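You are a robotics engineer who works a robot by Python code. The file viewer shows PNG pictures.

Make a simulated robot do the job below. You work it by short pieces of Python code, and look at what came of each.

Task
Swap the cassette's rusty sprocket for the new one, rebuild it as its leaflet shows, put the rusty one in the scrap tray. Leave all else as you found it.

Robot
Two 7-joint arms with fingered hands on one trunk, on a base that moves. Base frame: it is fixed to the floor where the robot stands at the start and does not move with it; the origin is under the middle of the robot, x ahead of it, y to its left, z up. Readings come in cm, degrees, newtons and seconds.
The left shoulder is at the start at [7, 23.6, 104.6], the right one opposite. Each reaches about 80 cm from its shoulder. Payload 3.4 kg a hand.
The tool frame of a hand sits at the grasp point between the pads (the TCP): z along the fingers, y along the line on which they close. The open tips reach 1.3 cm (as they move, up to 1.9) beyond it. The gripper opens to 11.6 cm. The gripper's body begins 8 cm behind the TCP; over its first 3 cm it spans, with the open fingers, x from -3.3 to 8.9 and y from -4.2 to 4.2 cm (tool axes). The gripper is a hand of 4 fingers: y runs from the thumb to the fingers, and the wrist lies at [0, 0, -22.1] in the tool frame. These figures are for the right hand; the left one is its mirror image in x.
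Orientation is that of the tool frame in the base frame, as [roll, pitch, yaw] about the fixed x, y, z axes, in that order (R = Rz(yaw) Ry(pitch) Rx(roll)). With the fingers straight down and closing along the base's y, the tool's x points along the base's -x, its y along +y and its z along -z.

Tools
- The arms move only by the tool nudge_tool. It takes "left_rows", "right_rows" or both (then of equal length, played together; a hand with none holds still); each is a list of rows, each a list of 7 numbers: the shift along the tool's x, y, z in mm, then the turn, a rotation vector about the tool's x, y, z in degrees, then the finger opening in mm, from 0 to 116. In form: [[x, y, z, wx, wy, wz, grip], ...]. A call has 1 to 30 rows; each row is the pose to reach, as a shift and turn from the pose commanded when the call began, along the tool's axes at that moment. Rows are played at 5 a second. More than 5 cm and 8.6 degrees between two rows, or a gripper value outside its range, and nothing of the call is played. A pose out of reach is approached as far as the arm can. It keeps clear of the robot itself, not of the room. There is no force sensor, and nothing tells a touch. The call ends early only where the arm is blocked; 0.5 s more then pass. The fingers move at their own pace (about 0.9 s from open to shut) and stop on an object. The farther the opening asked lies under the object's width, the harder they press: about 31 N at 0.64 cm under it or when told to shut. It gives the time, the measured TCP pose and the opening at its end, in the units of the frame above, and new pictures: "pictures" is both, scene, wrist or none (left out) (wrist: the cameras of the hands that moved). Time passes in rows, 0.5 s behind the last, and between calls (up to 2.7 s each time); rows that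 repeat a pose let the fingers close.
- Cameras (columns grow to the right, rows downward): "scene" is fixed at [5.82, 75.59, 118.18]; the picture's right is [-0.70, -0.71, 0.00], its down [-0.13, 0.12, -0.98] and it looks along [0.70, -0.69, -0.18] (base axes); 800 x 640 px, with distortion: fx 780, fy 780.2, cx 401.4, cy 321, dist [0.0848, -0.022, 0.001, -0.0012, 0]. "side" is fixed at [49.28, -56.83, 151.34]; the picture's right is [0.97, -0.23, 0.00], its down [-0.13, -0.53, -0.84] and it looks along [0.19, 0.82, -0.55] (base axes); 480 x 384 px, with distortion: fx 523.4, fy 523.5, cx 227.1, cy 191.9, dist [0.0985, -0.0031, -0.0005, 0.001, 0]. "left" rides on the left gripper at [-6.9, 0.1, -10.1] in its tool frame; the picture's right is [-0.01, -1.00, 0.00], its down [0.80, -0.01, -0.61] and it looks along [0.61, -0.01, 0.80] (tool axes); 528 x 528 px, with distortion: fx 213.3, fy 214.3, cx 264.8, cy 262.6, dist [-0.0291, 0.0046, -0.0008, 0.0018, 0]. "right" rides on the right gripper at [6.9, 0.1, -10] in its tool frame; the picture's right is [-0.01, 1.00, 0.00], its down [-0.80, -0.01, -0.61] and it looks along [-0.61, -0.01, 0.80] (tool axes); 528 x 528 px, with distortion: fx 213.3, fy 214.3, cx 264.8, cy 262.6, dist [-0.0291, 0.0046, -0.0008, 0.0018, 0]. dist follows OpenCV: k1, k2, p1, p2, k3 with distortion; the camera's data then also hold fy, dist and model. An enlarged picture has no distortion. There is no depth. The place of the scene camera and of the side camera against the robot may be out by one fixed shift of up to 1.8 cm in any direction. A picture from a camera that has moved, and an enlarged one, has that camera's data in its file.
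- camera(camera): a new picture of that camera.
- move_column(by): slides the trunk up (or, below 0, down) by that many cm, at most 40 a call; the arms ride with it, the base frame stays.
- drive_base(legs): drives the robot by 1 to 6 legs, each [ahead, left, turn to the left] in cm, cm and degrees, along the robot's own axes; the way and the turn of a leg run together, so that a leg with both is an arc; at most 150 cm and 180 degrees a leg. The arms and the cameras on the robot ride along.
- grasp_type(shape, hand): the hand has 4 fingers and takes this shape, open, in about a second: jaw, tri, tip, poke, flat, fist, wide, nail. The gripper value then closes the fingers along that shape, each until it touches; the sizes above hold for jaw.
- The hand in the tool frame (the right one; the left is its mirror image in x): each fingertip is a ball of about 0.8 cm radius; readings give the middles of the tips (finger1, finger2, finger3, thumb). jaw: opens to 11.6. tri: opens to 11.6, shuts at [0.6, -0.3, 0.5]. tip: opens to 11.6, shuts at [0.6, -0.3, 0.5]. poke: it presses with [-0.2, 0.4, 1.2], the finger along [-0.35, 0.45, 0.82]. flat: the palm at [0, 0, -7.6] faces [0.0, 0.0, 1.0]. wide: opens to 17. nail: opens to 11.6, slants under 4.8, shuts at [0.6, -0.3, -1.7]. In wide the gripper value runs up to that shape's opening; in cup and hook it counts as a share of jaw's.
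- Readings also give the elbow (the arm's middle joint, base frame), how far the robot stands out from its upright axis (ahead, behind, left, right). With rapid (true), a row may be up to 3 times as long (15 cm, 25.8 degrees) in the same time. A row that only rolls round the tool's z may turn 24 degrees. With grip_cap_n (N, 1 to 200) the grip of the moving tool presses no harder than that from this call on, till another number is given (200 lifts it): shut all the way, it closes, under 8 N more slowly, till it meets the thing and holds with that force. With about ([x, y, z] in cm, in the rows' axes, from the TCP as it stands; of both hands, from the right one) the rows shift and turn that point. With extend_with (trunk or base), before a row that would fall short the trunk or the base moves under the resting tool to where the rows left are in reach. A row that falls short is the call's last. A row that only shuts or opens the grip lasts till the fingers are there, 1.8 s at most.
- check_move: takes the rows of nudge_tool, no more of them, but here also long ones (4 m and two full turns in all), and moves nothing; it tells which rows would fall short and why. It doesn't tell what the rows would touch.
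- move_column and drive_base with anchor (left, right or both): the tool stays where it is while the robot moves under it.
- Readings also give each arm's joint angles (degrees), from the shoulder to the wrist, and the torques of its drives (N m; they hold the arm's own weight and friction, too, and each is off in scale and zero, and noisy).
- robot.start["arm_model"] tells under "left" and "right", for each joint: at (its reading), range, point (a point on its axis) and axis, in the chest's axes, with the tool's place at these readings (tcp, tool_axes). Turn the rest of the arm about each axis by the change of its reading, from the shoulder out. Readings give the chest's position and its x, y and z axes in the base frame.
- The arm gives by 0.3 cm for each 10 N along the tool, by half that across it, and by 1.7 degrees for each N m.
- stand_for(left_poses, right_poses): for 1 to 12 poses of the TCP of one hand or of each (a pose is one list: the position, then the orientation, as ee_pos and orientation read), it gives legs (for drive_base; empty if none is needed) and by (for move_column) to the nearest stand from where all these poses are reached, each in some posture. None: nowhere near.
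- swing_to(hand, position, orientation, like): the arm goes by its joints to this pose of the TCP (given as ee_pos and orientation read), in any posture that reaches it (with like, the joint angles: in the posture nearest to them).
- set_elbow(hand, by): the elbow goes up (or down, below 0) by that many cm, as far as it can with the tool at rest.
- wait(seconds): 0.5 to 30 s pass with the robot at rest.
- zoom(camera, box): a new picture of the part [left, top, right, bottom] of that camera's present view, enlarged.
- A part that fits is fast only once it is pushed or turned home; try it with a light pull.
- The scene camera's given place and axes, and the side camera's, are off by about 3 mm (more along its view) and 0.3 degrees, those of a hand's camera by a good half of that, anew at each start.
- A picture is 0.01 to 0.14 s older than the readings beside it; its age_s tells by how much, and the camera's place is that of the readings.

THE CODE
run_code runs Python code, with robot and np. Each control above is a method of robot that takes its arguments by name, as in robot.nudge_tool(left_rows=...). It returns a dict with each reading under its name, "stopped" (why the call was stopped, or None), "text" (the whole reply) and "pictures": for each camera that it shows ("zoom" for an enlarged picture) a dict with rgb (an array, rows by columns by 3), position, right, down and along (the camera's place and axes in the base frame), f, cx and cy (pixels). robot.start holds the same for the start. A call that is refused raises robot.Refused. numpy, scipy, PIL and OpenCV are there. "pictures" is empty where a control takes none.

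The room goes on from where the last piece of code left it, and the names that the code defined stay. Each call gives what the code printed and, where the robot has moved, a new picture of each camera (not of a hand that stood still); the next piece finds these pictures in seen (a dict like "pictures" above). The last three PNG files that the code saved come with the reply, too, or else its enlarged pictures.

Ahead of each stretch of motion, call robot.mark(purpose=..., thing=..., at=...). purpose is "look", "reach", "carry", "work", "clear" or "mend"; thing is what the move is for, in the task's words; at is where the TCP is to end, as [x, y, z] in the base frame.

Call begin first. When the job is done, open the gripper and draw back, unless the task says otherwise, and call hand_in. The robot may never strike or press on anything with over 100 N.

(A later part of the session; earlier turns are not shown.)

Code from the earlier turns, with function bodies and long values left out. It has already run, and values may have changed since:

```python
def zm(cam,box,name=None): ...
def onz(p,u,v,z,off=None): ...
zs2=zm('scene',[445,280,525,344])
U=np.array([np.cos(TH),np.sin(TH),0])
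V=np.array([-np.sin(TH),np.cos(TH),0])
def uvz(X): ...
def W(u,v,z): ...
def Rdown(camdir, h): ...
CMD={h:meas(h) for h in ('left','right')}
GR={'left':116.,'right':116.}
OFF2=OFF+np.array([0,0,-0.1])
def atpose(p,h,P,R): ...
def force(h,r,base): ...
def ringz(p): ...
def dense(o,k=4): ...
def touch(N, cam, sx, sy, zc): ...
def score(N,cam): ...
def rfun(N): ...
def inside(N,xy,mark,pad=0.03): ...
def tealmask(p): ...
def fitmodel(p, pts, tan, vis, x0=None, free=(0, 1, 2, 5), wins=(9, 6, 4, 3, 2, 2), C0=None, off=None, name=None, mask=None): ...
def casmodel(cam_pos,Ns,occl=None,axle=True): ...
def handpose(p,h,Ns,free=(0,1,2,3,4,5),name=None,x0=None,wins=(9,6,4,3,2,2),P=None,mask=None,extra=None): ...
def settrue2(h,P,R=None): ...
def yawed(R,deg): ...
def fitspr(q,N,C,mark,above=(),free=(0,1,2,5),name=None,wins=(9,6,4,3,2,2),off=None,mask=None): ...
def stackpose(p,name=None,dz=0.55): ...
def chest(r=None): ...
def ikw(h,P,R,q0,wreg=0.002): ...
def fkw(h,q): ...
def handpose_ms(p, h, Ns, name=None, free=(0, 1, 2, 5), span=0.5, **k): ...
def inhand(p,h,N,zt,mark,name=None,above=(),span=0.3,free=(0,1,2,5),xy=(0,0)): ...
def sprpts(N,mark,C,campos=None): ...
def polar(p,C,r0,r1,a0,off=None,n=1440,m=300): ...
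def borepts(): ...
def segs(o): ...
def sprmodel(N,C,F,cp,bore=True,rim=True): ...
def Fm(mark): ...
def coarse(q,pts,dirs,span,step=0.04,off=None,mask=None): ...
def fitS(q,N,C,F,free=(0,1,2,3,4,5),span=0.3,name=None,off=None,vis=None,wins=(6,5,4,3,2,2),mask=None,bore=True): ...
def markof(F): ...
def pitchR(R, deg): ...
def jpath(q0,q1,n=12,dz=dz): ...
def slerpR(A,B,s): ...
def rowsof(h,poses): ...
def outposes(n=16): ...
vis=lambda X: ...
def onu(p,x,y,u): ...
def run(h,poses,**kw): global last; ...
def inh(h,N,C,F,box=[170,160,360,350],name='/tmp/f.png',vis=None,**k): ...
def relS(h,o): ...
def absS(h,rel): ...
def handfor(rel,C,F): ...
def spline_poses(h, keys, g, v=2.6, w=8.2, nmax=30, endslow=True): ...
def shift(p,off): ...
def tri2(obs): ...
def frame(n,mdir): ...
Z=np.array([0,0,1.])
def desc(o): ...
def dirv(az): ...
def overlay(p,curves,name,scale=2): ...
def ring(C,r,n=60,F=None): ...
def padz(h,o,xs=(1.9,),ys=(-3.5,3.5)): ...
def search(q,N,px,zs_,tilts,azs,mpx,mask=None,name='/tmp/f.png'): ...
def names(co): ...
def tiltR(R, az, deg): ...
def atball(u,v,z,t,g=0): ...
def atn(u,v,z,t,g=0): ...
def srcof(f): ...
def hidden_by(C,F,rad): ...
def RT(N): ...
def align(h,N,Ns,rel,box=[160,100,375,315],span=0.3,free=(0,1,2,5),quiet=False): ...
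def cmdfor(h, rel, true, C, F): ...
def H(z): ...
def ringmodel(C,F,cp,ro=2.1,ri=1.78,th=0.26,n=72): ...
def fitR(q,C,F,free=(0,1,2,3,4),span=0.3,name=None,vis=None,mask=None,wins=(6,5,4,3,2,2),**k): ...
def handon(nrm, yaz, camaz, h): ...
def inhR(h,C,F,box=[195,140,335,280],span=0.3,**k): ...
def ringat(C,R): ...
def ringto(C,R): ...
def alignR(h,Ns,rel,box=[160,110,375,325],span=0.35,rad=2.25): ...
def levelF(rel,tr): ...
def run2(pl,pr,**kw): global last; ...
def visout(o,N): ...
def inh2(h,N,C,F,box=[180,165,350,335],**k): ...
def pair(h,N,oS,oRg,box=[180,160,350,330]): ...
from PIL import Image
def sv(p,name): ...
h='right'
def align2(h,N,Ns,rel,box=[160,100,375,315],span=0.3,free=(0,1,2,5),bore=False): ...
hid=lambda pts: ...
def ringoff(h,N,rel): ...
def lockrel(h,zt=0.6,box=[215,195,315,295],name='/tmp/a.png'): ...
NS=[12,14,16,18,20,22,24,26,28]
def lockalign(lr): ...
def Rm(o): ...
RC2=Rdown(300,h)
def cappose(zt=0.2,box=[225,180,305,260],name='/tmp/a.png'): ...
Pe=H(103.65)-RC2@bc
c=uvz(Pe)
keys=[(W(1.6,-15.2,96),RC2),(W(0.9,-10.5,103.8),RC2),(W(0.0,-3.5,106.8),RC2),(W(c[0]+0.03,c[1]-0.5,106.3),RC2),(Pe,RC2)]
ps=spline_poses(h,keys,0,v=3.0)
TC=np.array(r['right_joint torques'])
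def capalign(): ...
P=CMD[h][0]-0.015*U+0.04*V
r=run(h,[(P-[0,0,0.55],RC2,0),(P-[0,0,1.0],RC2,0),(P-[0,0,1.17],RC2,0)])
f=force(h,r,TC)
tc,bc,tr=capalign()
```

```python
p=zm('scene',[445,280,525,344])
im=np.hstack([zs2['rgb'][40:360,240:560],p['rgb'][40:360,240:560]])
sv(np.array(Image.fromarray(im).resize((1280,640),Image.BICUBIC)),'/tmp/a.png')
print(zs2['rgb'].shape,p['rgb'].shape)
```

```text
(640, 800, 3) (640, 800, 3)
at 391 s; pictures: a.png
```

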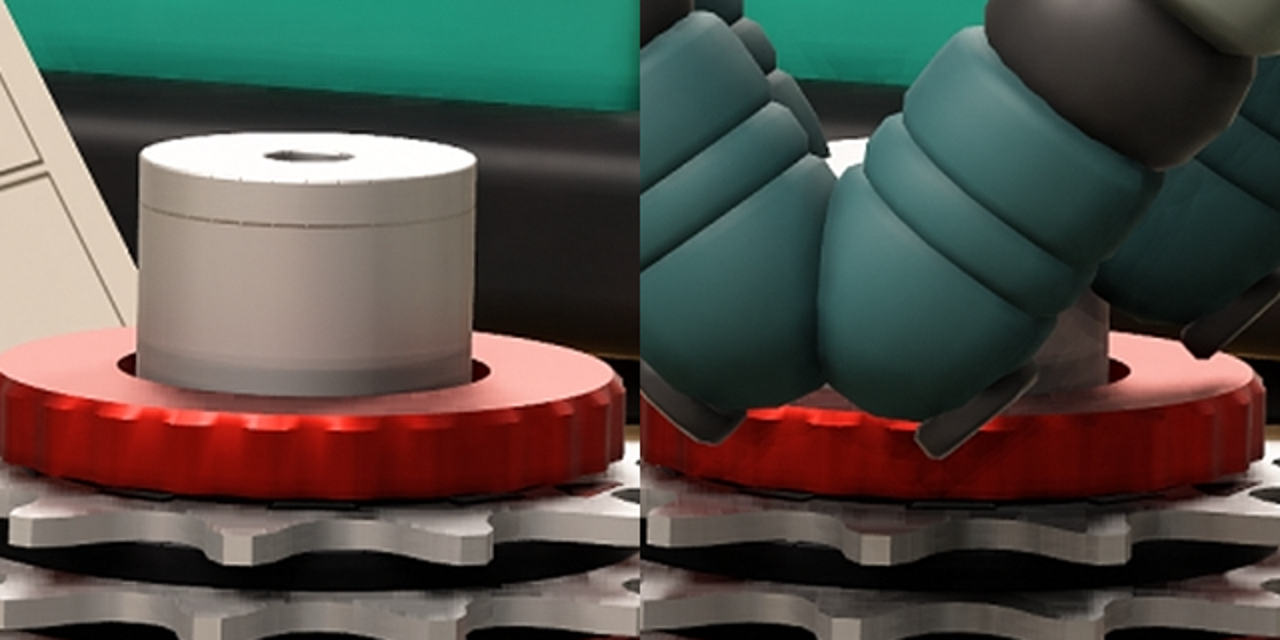

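```python
P=CMD[h][0]
r=run(h,[(P-[0,0,0.3],RC2,0)]); print(force(h,r,TC))
tc,bc,tr=capalign()
zt=tr[0][2]
r=run(h,[(np.r_[P[:2],zt],RC2,0),(np.r_[P[:2],zt+0.13],RC2,0)]); print(force(h,r,TC))
tc,bc,tr=capalign()
p=zm('scene',[445,280,525,344])
im=np.hstack([zs2['rgb'][40:360,240:560],p['rgb'][40:360,240:560]])
sv(np.array(Image.fromarray(im).resize((1280,640),Image.BICUBIC)),'/tmp/b.png')
```

```text
t 391.7 stopped None uvz [ -0.46   1.82 103.69] cmd [ -0.52   1.94 103.27] w 0.98 
 tips [[1.93, 1.51, 0.5], [-1.95, 0.51, 0.52], [-1.91, -0.57, 0.41], [1.89, -1.42, 0.4]] 
 q [87.8, 26.3, -104.1, 113.8, -98.3, 77.0, 73.6] tq [7.54, -0.66, 5.04, -0.59, 0.23, -0.13, -0.09]
[-1.37  1.29 -9.68 -0.07 -0.03  0.01]
top [ 1.997  0.026 -0.115] 1.032 0.0022 bottom [1.996 0.071 1.555] 0.0102
true [ 64.846   2.606 103.697] d [ 0.066 -0.027  0.427] rot [ 0.     0.    -0.208] res 0.49 1535
cap top true [  0.    -0.04 103.81] bottom [ -0.04  -0.05 102.14]
t 392.4 stopped None uvz [ -0.44   1.88 103.93] cmd [ -0.52   1.94 103.83] w 0.98 
 tips [[1.93, 1.51, 0.5], [-1.95, 0.51, 0.52], [-1.91, -0.57, 0.41], [1.89, -1.42, 0.4]] 
 q [88.0, 26.5, -103.9, 113.8, -97.9, 77.2, 73.5] tq [10.24, -0.56, 8.22, -0.7, -0.05, 0.04, -0.11]
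[-0.2   1.06 -0.42 -0.1  -0.05  0.03]
top [ 1.987  0.037 -0.019] 1.022 0.0025 bottom [1.958 0.061 1.651] 0.0076
true [ 64.873   2.557 103.83 ] d [ 0.093 -0.076  0.004] rot [ 0.     0.    -0.229] res 0.49 1513
cap top true [  0.    -0.09 103.85] bottom [ -0.03  -0.07 102.18]
at 392 s; pictures: scene, side, a.png, f2.png, b.png
```

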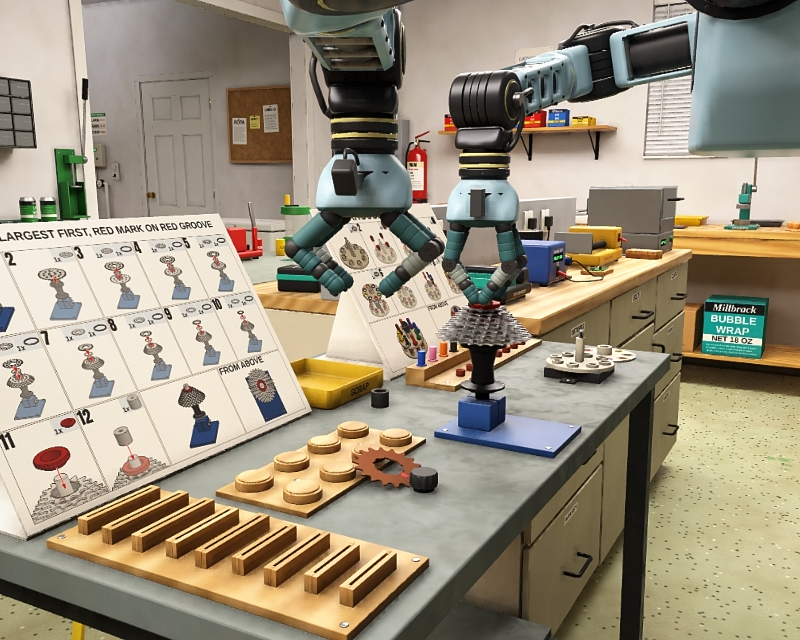

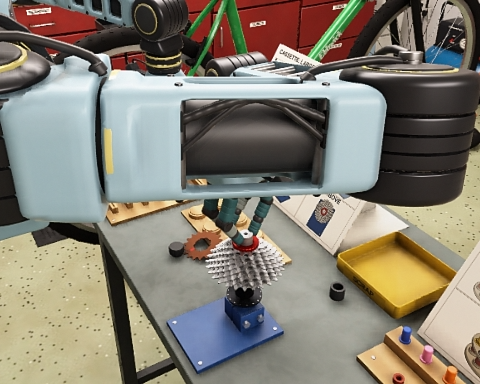

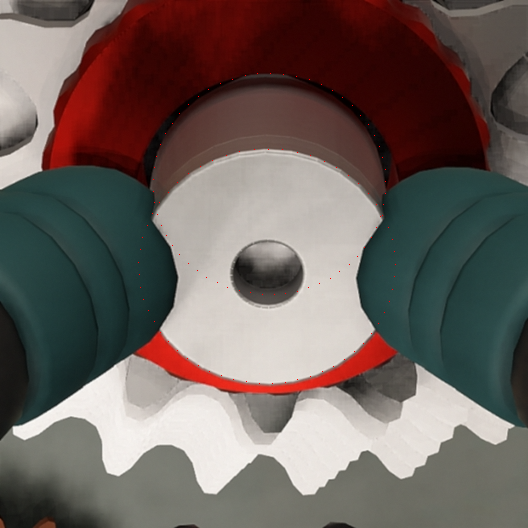

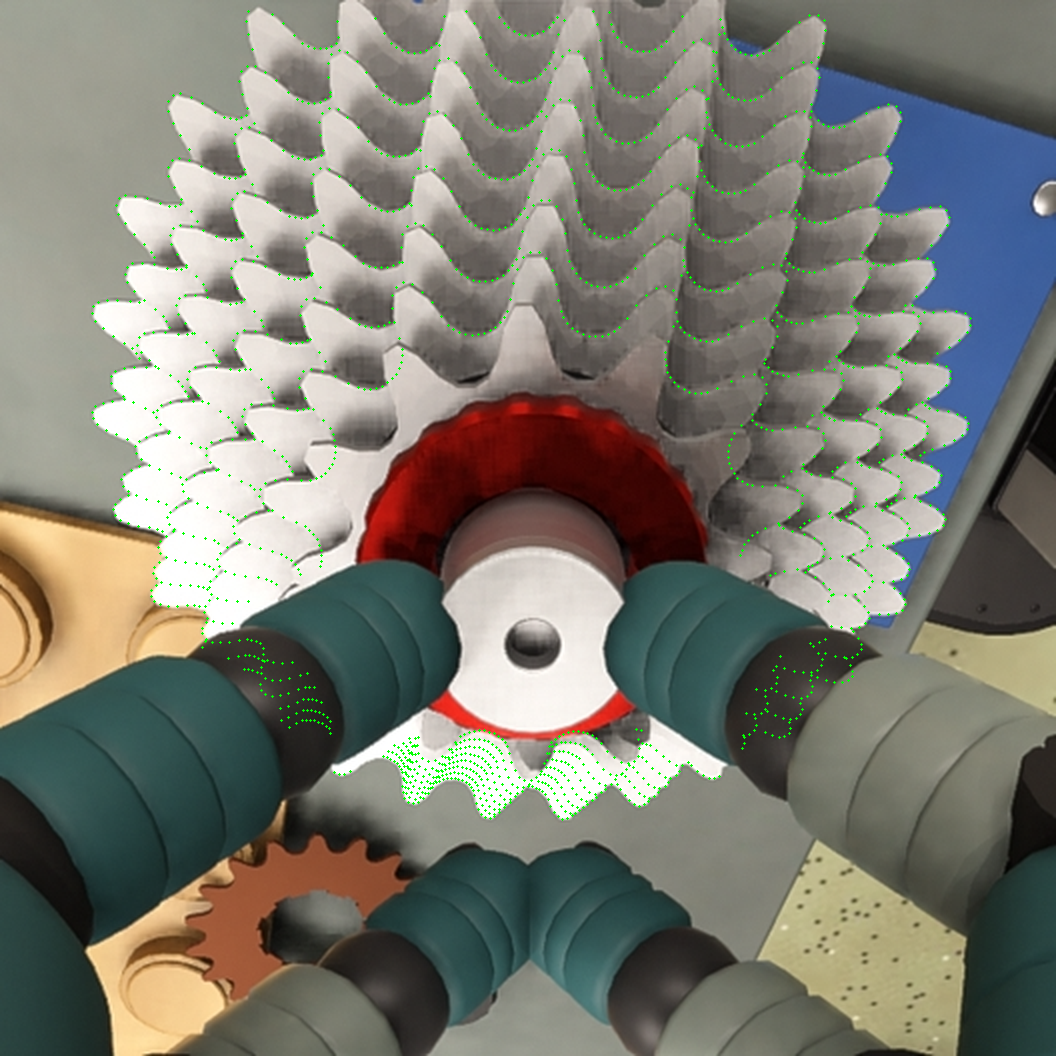

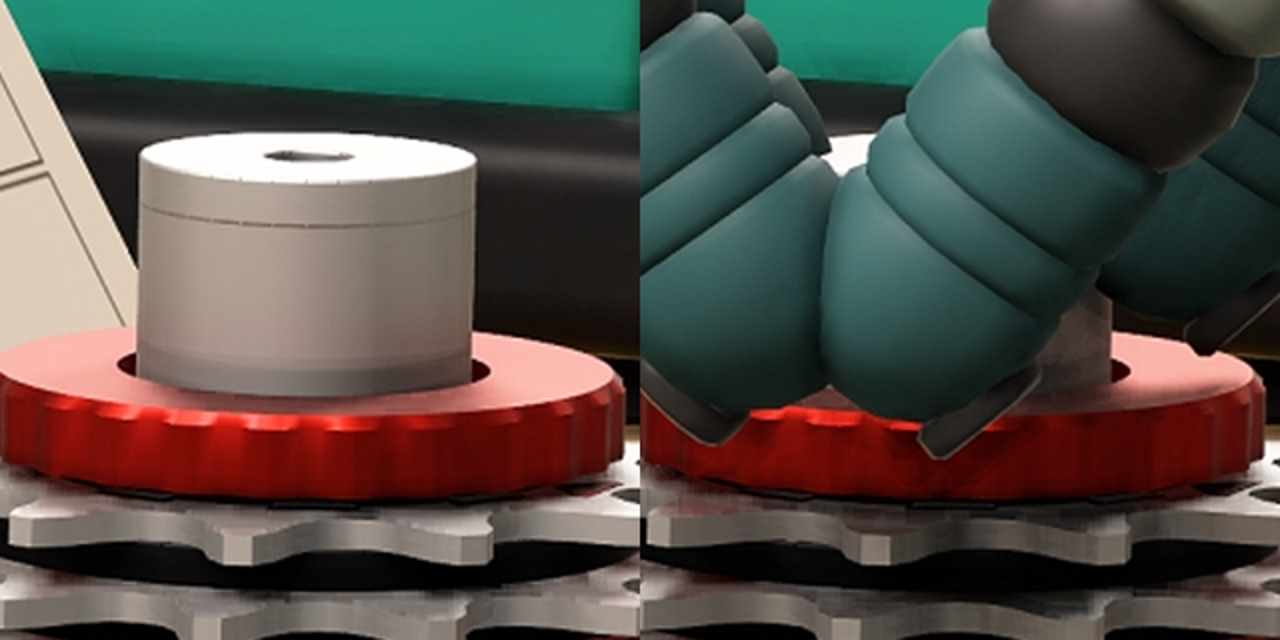

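```python
P=CMD[h][0]
r=run(h,[(P+[0,0,0.16],RC2,0)]); print(force(h,r,TC))
tc,bc,tr=capalign()
p=zm('scene',[445,280,525,344])
im=np.hstack([zs2['rgb'][40:360,240:560],p['rgb'][40:360,240:560]])
sv(np.array(Image.fromarray(im).resize((1280,640),Image.BICUBIC)),'/tmp/b.png')
```

```text
t 392.8 stopped None uvz [ -0.37   1.77 104.09] cmd [ -0.52   1.94 103.99] w 0.99 
 tips [[1.9, 1.61, 0.38], [-1.95, 0.51, 0.52], [-1.91, -0.57, 0.41], [1.89, -1.42, 0.4]] 
 q [88.1, 26.6, -103.7, 114.0, -97.8, 77.3, 73.5] tq [11.32, 0.41, 9.13, -0.63, -0.08, -0.03, -0.14]
[ 0.34  0.82  2.67 -0.01  0.02  0.05]
top [2.002 0.043 0.106] 1.009 0.0025 bottom [1.979 0.015 1.776] 0.0073
true [ 64.864   2.586 103.948] d [ 0.084 -0.047 -0.039] rot [ 0.    0.   -0.27] res 0.5 1531
cap top true [ -0.    -0.08 103.84] bottom [  0.02  -0.05 102.17]
at 393 s; pictures: scene, side, a.png, f2.png, b.png
```

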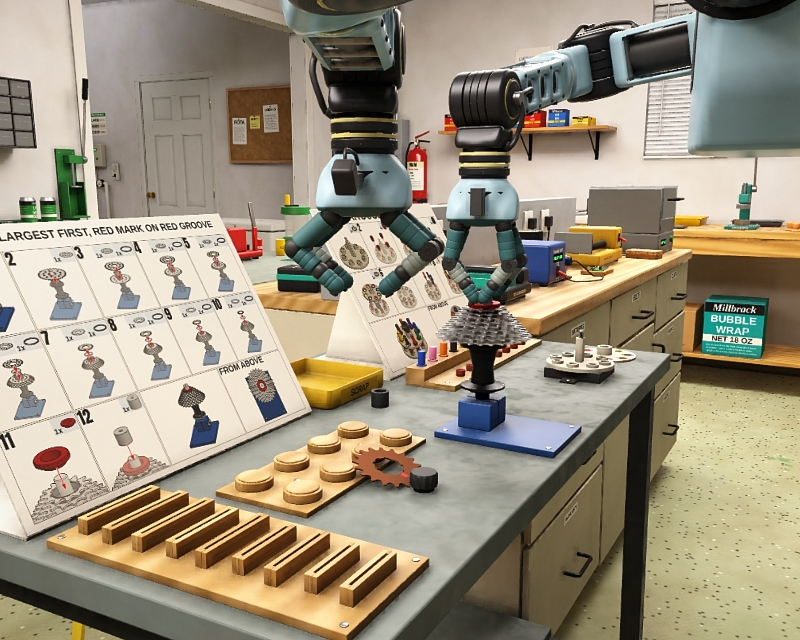

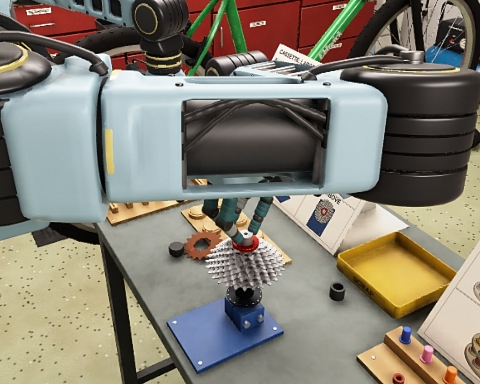

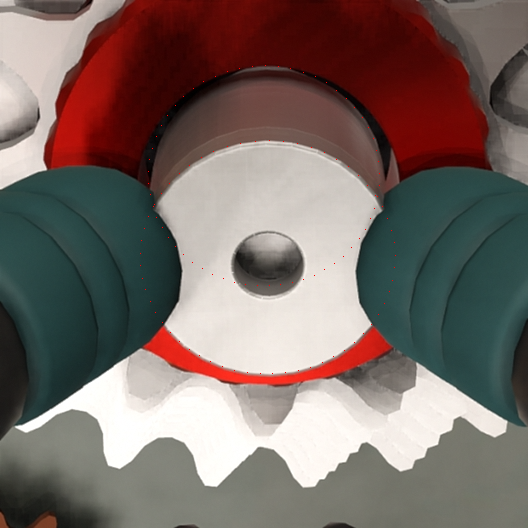

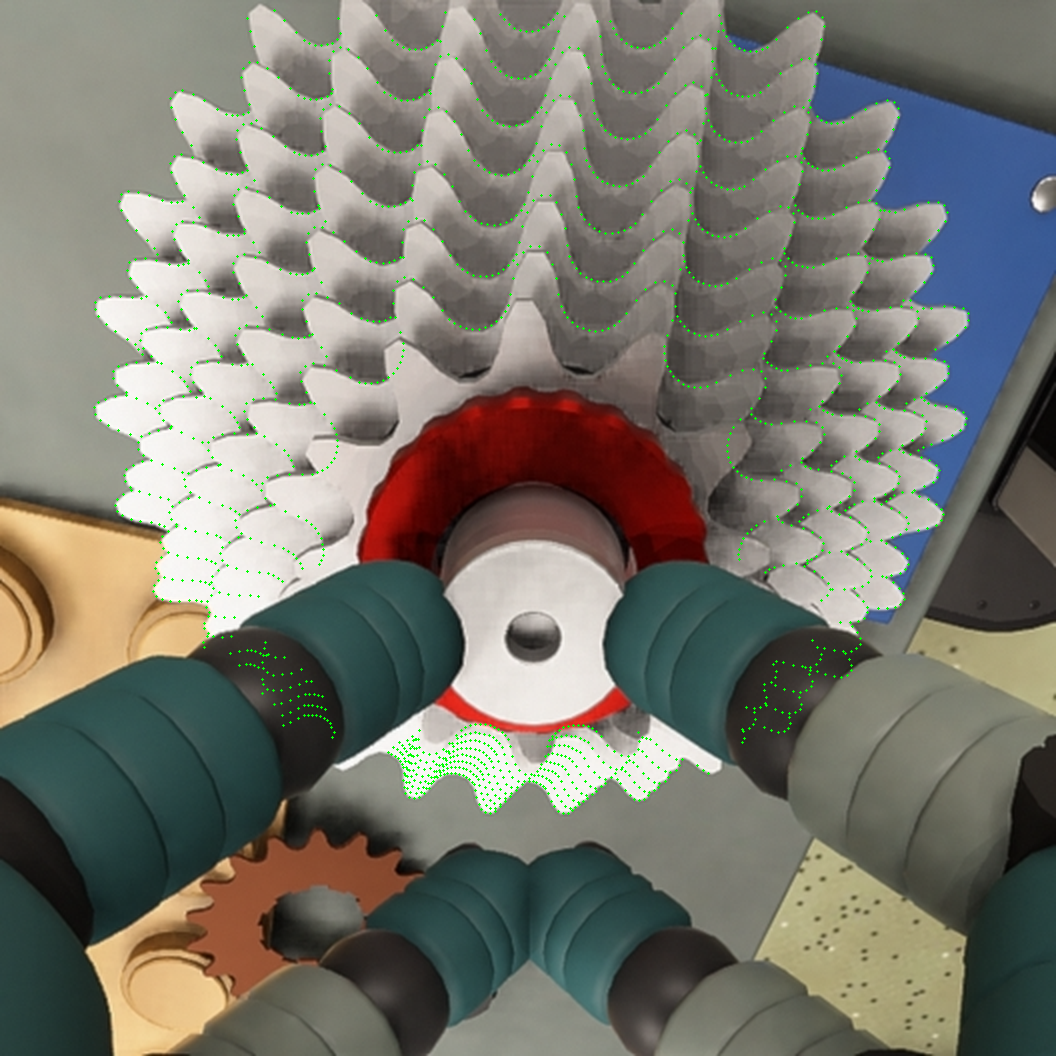

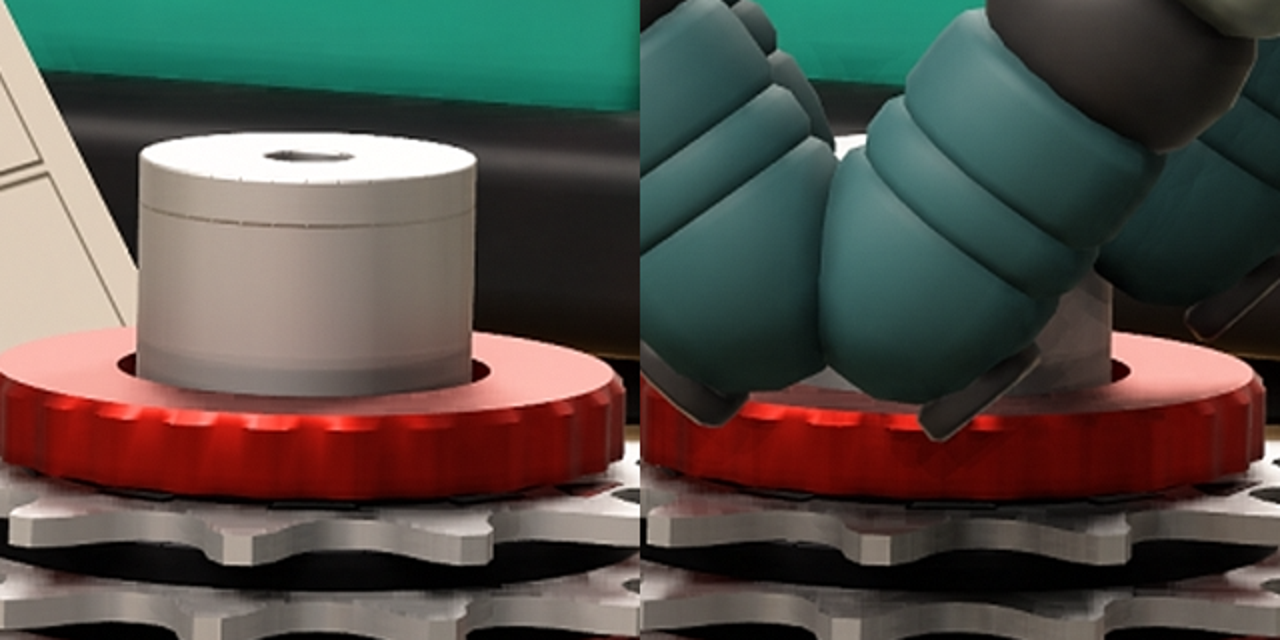

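```python
print(srcof(run2))
robot.mark(purpose='clear',thing='end cap',at=list(W(-0.5,2,107)))
P0=CMD[h][0]
r=run(h,[(P0,RC2,34)])
p=zm('scene',[445,280,525,344])
nR=np.cos(np.radians(15))*Z+np.sin(np.radians(15))*dirv(180)
RR=handon(nR,90,0,'right'); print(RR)
Pv=W(0.5,19.4,105.5)
keys=[(W(-0.5,2.3,106.0),RC2),(W(-0.3,7,108),slerpR(RC2,RR,0.35)),(W(0.2,14,107.5),slerpR(RC2,RR,0.72)),(Pv,RR)]
pr=spline_poses(h,keys,60,v=3.3,endslow=False); pr[0]=(pr[0][0],pr[0][1],34)
PL,RLf=CMD['left']; n=len(pr)
PLe=W(-3,43,114)
pl=[(PL+(PLe-PL)*np.clip((i+0.6)/6,0,1),RLf,32) for i in range(n)]
print(np.round([uvz(p[0]) for p in pr],2))
print(robot.check_move(left_rows=rowsof('left',pl),right_rows=rowsof('right',pr))['text'][:500])
```

```text
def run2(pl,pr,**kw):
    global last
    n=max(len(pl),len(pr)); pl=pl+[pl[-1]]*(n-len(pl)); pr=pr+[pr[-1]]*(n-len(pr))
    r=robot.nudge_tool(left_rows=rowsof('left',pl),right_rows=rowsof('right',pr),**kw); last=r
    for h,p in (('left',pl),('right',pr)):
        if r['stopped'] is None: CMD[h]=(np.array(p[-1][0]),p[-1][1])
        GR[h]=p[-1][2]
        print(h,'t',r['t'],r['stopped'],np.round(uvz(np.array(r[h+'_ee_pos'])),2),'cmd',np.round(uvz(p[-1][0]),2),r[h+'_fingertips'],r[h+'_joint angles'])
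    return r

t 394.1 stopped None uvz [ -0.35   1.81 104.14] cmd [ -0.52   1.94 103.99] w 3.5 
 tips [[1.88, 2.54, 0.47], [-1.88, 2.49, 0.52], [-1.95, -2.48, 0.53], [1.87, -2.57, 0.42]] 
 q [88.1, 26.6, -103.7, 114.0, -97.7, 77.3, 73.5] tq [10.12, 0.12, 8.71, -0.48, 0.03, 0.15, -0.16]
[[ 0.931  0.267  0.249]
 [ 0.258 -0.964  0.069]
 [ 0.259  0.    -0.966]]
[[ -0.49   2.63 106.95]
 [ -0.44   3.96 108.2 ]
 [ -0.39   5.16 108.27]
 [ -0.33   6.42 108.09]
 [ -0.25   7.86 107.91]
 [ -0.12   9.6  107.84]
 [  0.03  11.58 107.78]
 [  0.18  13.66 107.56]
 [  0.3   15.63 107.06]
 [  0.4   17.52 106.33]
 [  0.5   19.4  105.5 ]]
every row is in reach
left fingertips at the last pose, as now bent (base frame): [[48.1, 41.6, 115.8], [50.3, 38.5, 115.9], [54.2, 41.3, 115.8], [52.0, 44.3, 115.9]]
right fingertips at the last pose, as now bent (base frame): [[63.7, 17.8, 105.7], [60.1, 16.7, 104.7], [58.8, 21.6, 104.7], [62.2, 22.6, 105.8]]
at 394 s; pictures: scene, right, side, 739_zoom.png
```

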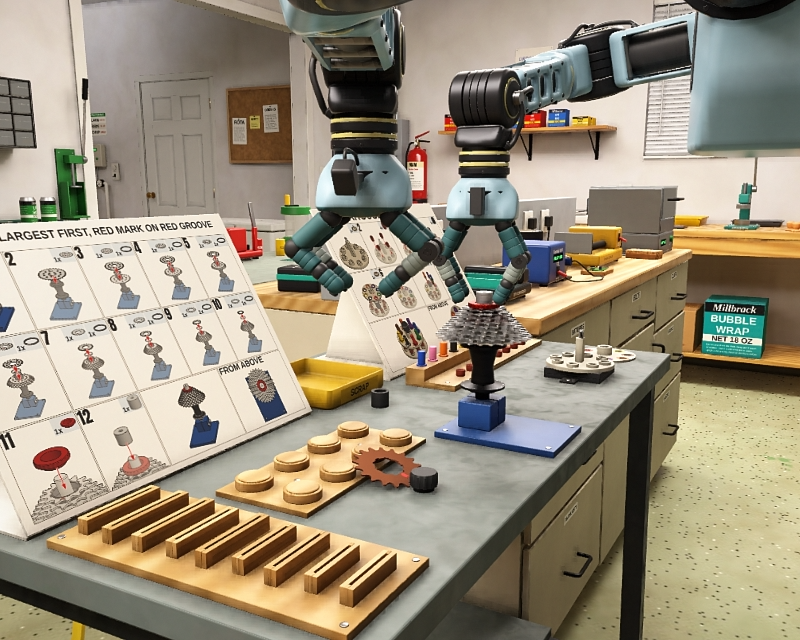

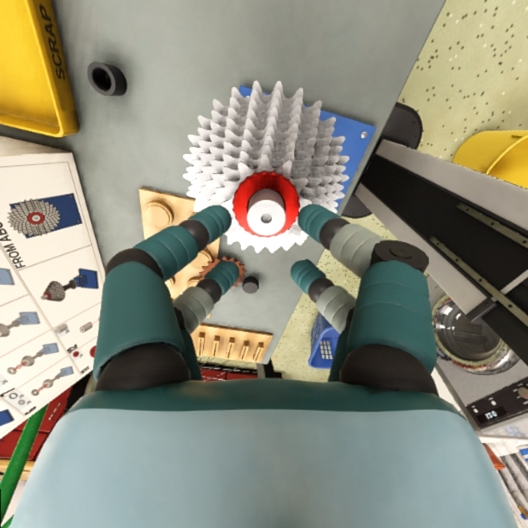

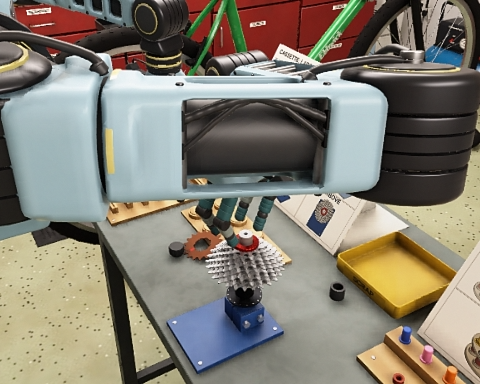

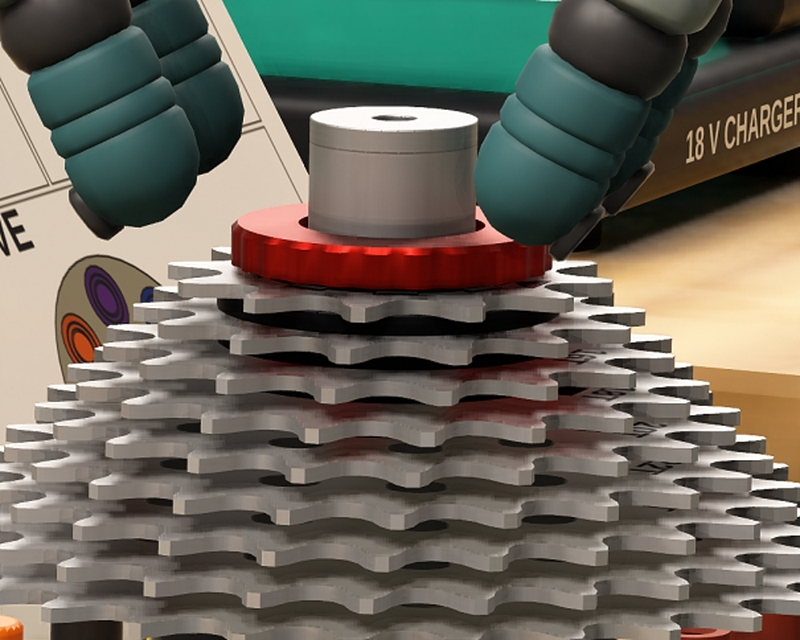

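```python
im=np.hstack([zs2['rgb'][40:360,240:560],p['rgb'][40:360,240:560]])
sv(np.array(Image.fromarray(im).resize((1280,640),Image.BICUBIC)),'/tmp/b.png')
robot.mark(purpose='reach',thing='rusty sprocket',at=list(W(2.15,19.4,87.05)))
r=run2(pl,pr)
r=robot.grasp_type(shape='nail',hand=h); GR[h]=116
print(r['right_fingertips'],r['right_elbow'],r['left_elbow'],r['chest_position'] if 'chest_position' in r else [k for k in r])
z=robot.zoom(camera=h,box=[205,100,325,220])['pictures']['zoom']; sv(z,'/tmp/a.png')
```

```text
left t 397.6 None [ -3.23  43.1  113.92] cmd [ -3.  43. 114.] [[-1.88, 2.38, -1.65], [1.91, 2.35, -1.8], [1.94, -2.41, -1.74], [-1.87, -2.43, -1.81]] [76.6, 97.5, -74.2, 129.9, 92.7, -91.2, -127.0]
right t 397.6 None [  0.62  19.35 106.06] cmd [  0.5  19.4 105.5] [[1.87, 3.77, 0.42], [-1.91, 3.76, 0.51], [-1.9, -3.75, 0.45], [1.89, -3.84, 0.49]] [92.2, -10.4, -104.6, 89.5, -102.9, 77.7, 12.5]
[[1.89, 6.49, 0.56], [-1.89, 6.55, 0.49], [-1.87, -6.62, 0.47], [1.93, -6.48, 0.49]] [65.23, -10.03, 135.19] [21.49, 47.37, 135.77] ['stopped', 'text', 't', 'left_ee_pos', 'left_orientation', 'left_grip_width', 'left_shape', 'left_fingertips', 'left_joint angles', 'left_joint torques', 'left_elbow', 'right_ee_pos', 'right_orientation', 'right_grip_width', 'right_shape', 'right_fingertips', 'right_joint angles', 'right_joint torques', 'right_elbow', 'trunk travel left (down, up)', 'robot x, y, heading', 'stands out', 'chest position', 'chest axes', 'pictures']
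at 399 s; pictures: scene, right, left, side, b.png, a.png
```

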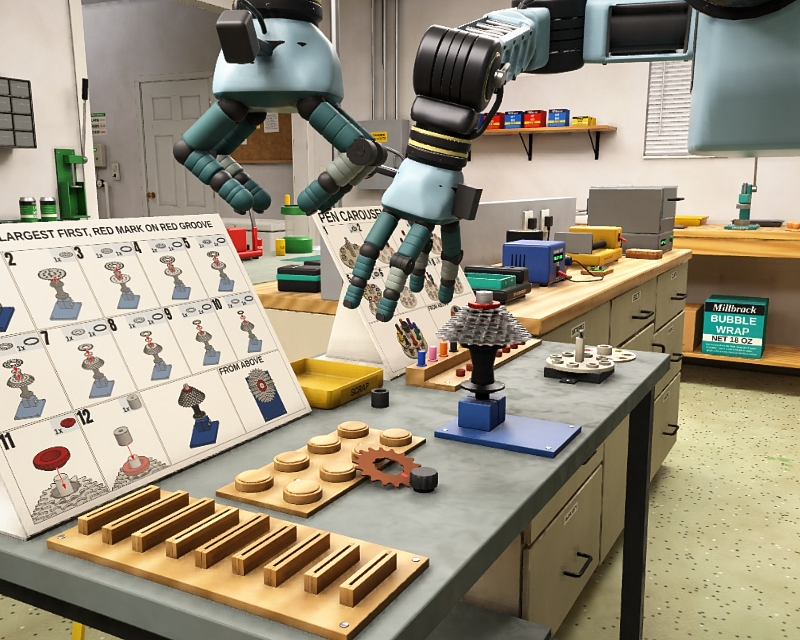

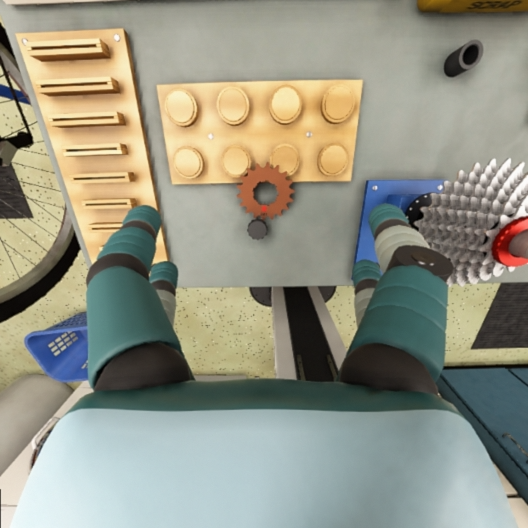

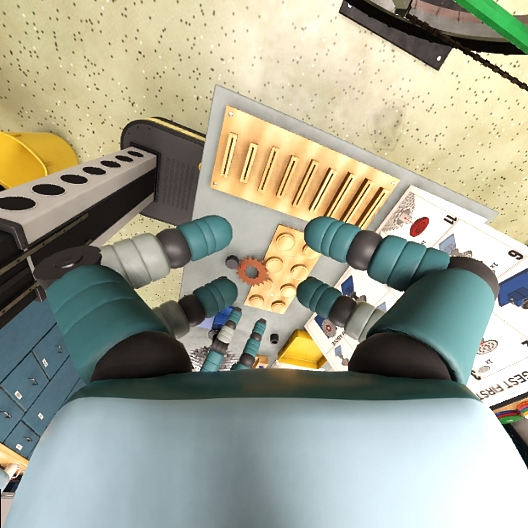

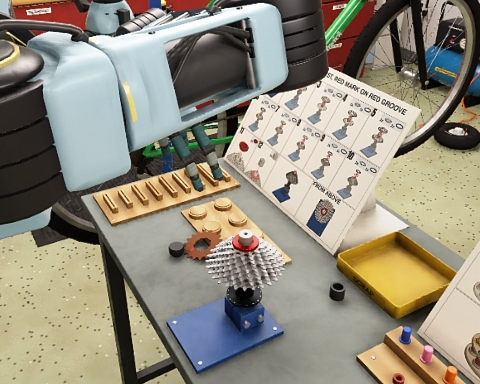

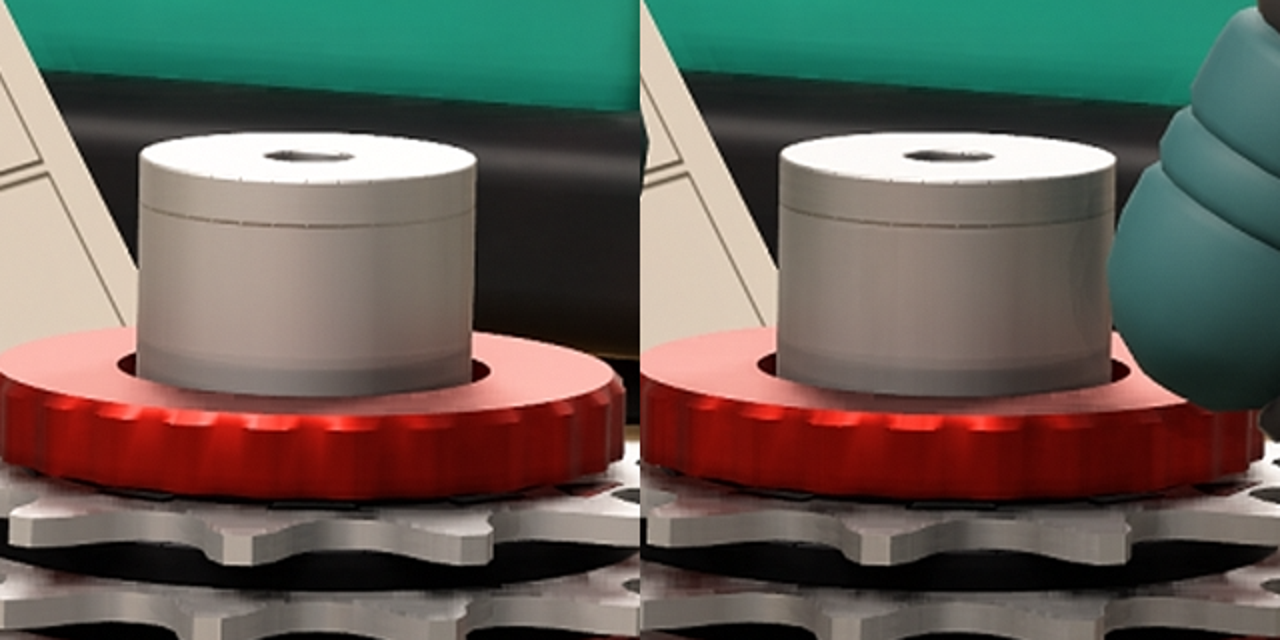

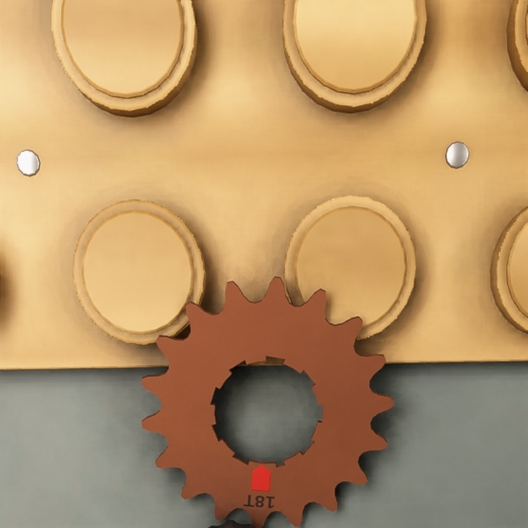

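```python
r0=r
r=robot.move_column(by=-12); last=r
print(r['stopped'],r0['chest position'],r['chest position'],r['stands out'],r['trunk travel left (down, up)'])
for hh in ('left','right'):
    print(hh,np.round(uvz(np.array(r0[hh+'_ee_pos'])),2),np.round(uvz(np.array(r[hh+'_ee_pos'])),2),r[hh+'_orientation'])
    CMD[hh]=(CMD[hh][0]-[0,0,12],CMD[hh][1])
nR0=frame(nR,dirv(191-15.5))
z=robot.zoom(camera=h,box=[205,130,325,250])['pictures']['zoom']; q=atpose(z,h,*CMD[h])
oR=fitS(q,18,W(2.2,19.4,87.27),nR0,span=0.8,name='/tmp/f.png',mask=tealmask(z)); desc(oR)
```

```text
None [28.97, -3.04, 134.79] [28.8, -3.29, 122.83] [43.5, 26.3, 57.8, 29.5] [-73.5, 20.5]
left [ -3.23  43.11 113.91] [ -3.27  43.16 102.09] [179.8, 0.4, -54.3]
right [  0.62  19.36 106.06] [ 0.53 19.28 93.86] [-179.9, -15.0, 15.7]
C [ 2.29 19.42 86.82] tilt 14.9 down az(uv) 175 mark az(base) 190.3 (0.25, 649)
at 400 s; pictures: scene, right, left, side, f.png
```

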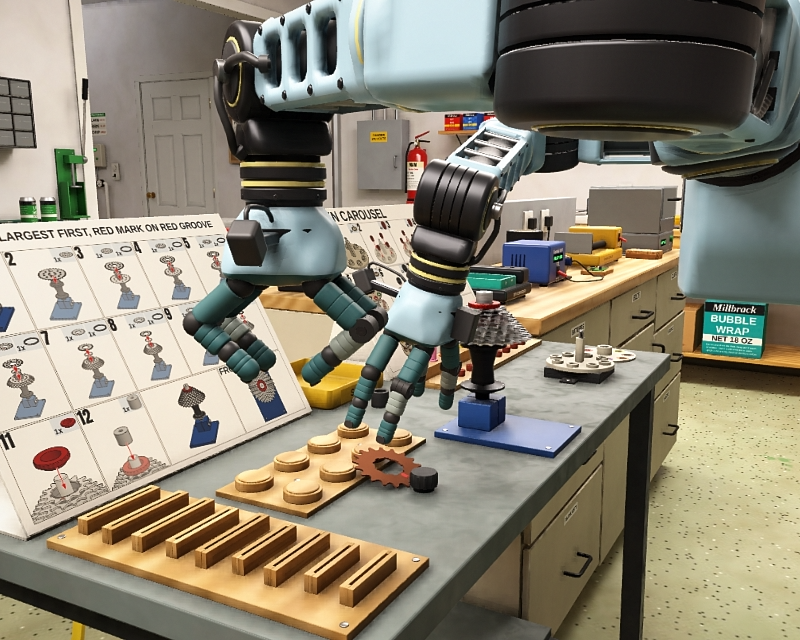

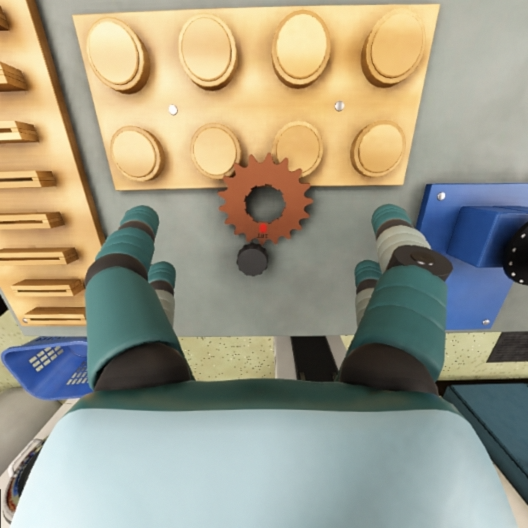

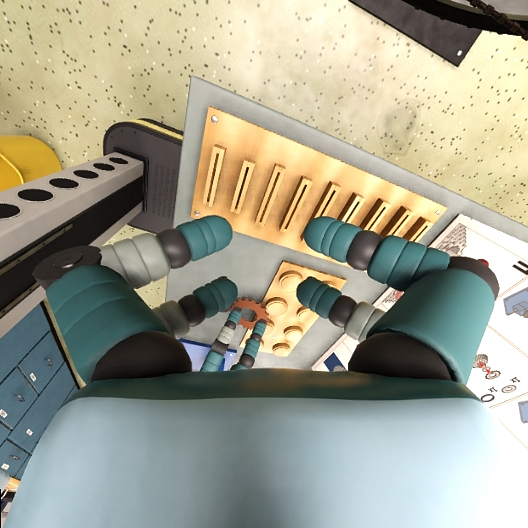

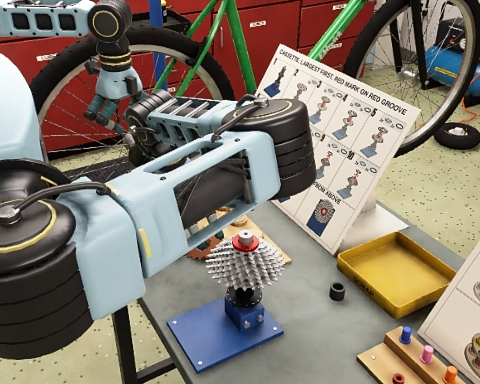

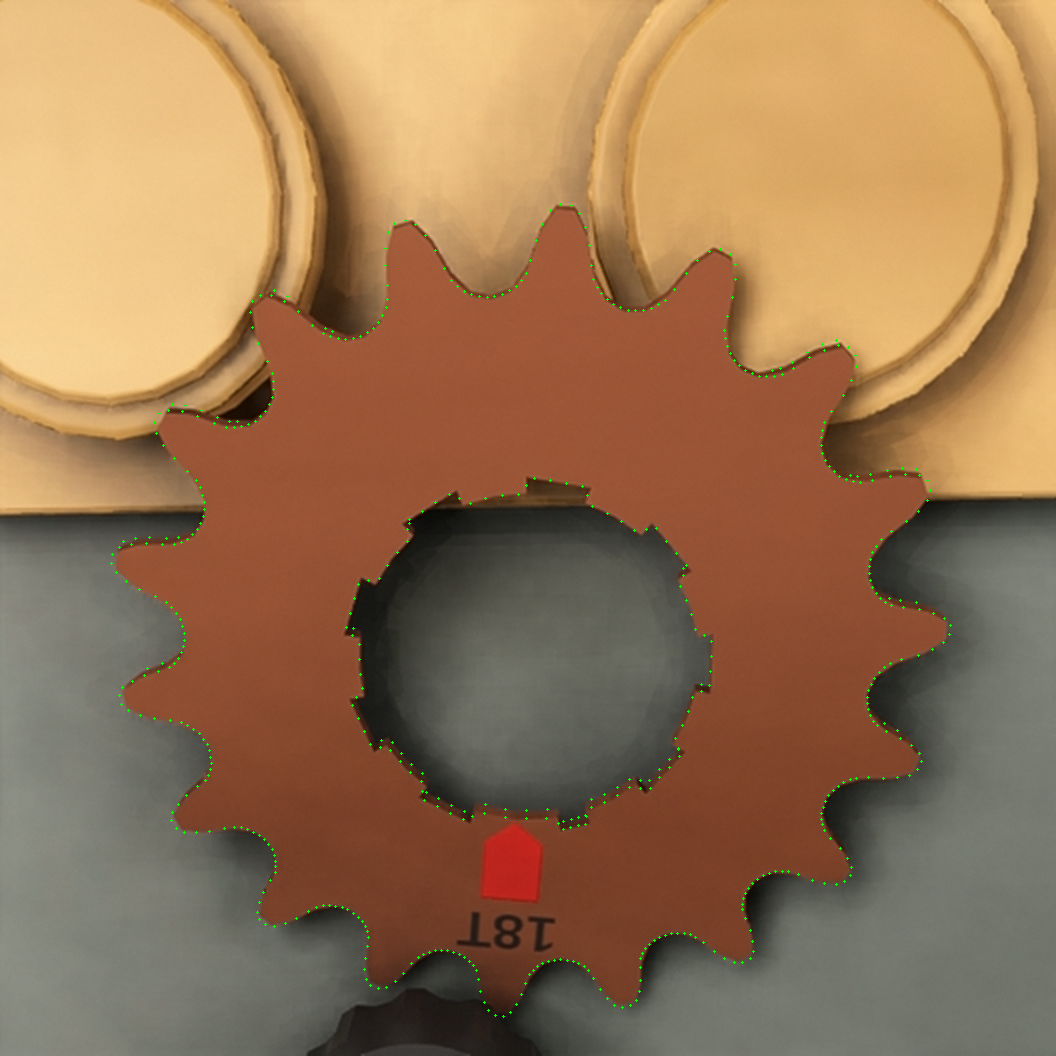

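```python
print(srcof(tri2)); print(srcof(onz)); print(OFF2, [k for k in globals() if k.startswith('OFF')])
ps_=robot.camera(camera='side')['pictures']['side']; pc_=robot.camera(camera='scene')['pictures']['scene']
zs_=zm('side',[300,90,480,360],'/tmp/a.png')
for nm,(u,v),zz in [('leaf bottom',(335,257),86.1),('leaf back',(409,228),86.1),('pen leaf',(418,332),86.1),('tray',(337,257),88.9),('tray',(400,232),88.9),('tray',(455,272),88.9),('tray',(396,309),88.9),('sleeve',(337,289),88.1)]:
    print(nm,np.round(uvz(np.array(onz(ps_,u,v,zz))),1))
print('hub',np.round(uvz(np.array(onz(ps_,245,234,103.69))),1))
```

```text
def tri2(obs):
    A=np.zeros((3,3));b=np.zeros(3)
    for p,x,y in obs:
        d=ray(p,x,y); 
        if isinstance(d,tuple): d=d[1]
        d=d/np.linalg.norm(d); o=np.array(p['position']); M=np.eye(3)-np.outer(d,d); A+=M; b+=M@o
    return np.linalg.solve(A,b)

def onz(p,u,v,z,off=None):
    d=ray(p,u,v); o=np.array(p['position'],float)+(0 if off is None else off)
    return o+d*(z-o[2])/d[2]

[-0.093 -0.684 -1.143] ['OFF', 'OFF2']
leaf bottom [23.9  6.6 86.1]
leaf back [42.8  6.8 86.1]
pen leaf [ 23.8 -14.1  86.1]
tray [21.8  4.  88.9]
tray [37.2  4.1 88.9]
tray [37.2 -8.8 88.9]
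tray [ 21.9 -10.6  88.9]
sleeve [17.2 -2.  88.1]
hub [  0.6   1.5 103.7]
at 400 s; pictures: a.png
```

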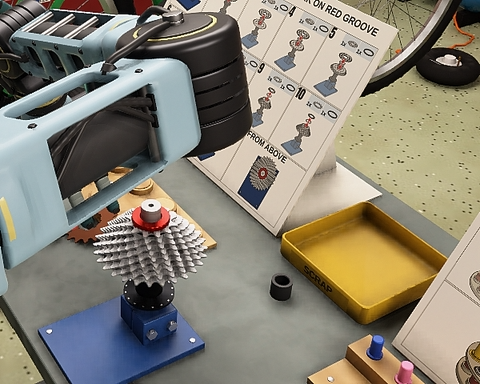

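```python
nR=oR[1][:,2]; RR=handon(nR,90,0,'right')
for uu,tl in [(26.8,0),(26.3,0),(26.8,5),(26.8,8)]:
    Rt_=tiltR(Rdown(375.5,h),180,tl)
    poses=[(W(10,14,99),RR,60),(W(19,-3,99),Rt_,60),(W(uu-1,-4.7,93),Rt_,60),(W(uu,-4.7,86.2),Rt_,60)]
    print(uu,tl,robot.check_move(right_rows=rowsof(h,poses))['text'][:420]); print()
Pp=oR[0]+1.4*nR
P0,R0=CMD[h]
ps=[(P0+(Pp-P0)*s,slerpR(R0,RR,s),62) for s in (0.2,0.42,0.64,0.82,0.94,1.0)]
r=run(h,ps,grip_cap_n=10); BR=np.array(r['right_joint torques'])
oR,z=inh(h,18,oR[0],oR[1],box=[180,150,350,320]); desc(oR)
```

```text
26.8 0 right hand would fall short: row 4 (row 4: the arm is stretched; short by 6.2 cm and 0.0 degrees; no clear posture reaches the last pose from here; it does with the base 10.0 cm ahead and 0.0 to the left; it does with the tool turned by [26.0, -15.0, 0.0] degrees about the base axes; with extend_with the robot looks for a place from which the rows are in reach)
right fingertips at the last pose, as now bent (base fra

26.3 0 right hand would fall short: row 4 (row 4: the arm is stretched; short by 4.5 cm and 0.0 degrees; the last pose is in reach with the trunk moved by -10.0 cm; with extend_with the robot looks for a place from which the rows are in reach)
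right fingertips at the last pose, as now bent (base frame): [[96.1, -2.2, 85.9], [92.5, -3.3, 85.9], [88.9, 9.4, 86.0], [92.5, 10.5, 85.9]]

26.8 5 right hand would fall short: row 4 (row 4: the arm is stretched; short by 0.6 cm and 0.0 degrees; the last pose is in reach with the trunk moved by -5.0 cm; with extend_with the robot looks for a place from which the rows are in reach)
right fingertips at the last pose, as now bent (base frame): [[96.7, -2.1, 86.1], [93.0, -3.1, 85.7], [89.4, 9.6, 85.8], [93.0, 10.6, 86.1]]

26.8 8 every row is in reach
right fingertips at the last pose, as now bent (base frame): [[96.7, -2.1, 86.2], [93.0, -3.1, 85.6], [89.4, 9.6, 85.7], [93.0, 10.6, 86.2]]

t 402.2 stopped None uvz [ 1.83 19.44 88.51] cmd [ 1.93 19.45 88.17] w 6.21 
 tips [[1.89, 3.71, -0.34], [-1.95, 3.72, -0.46], [-1.9, -3.8, -0.43], [1.94, -3.81, -0.48]] 
 q [87.1, -13.5, -110.7, 81.8, -105.7, 73.0, 10.3] tq [10.38, 0.18, 8.33, -0.94, -0.18, 0.11, -0.09]
in tool frame [ 0.07  -0.003  1.37 ] normal [ 0.     0.003 -1.   ] mark [-0.996 -0.093 -0.   ] (0.25, 645)
C [ 2.35 19.42 86.87] tilt 14.9 down az(uv) 176 mark az(base) 190.3 (0.25, 645)
at 402 s; pictures: scene, right, side, f.png
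```

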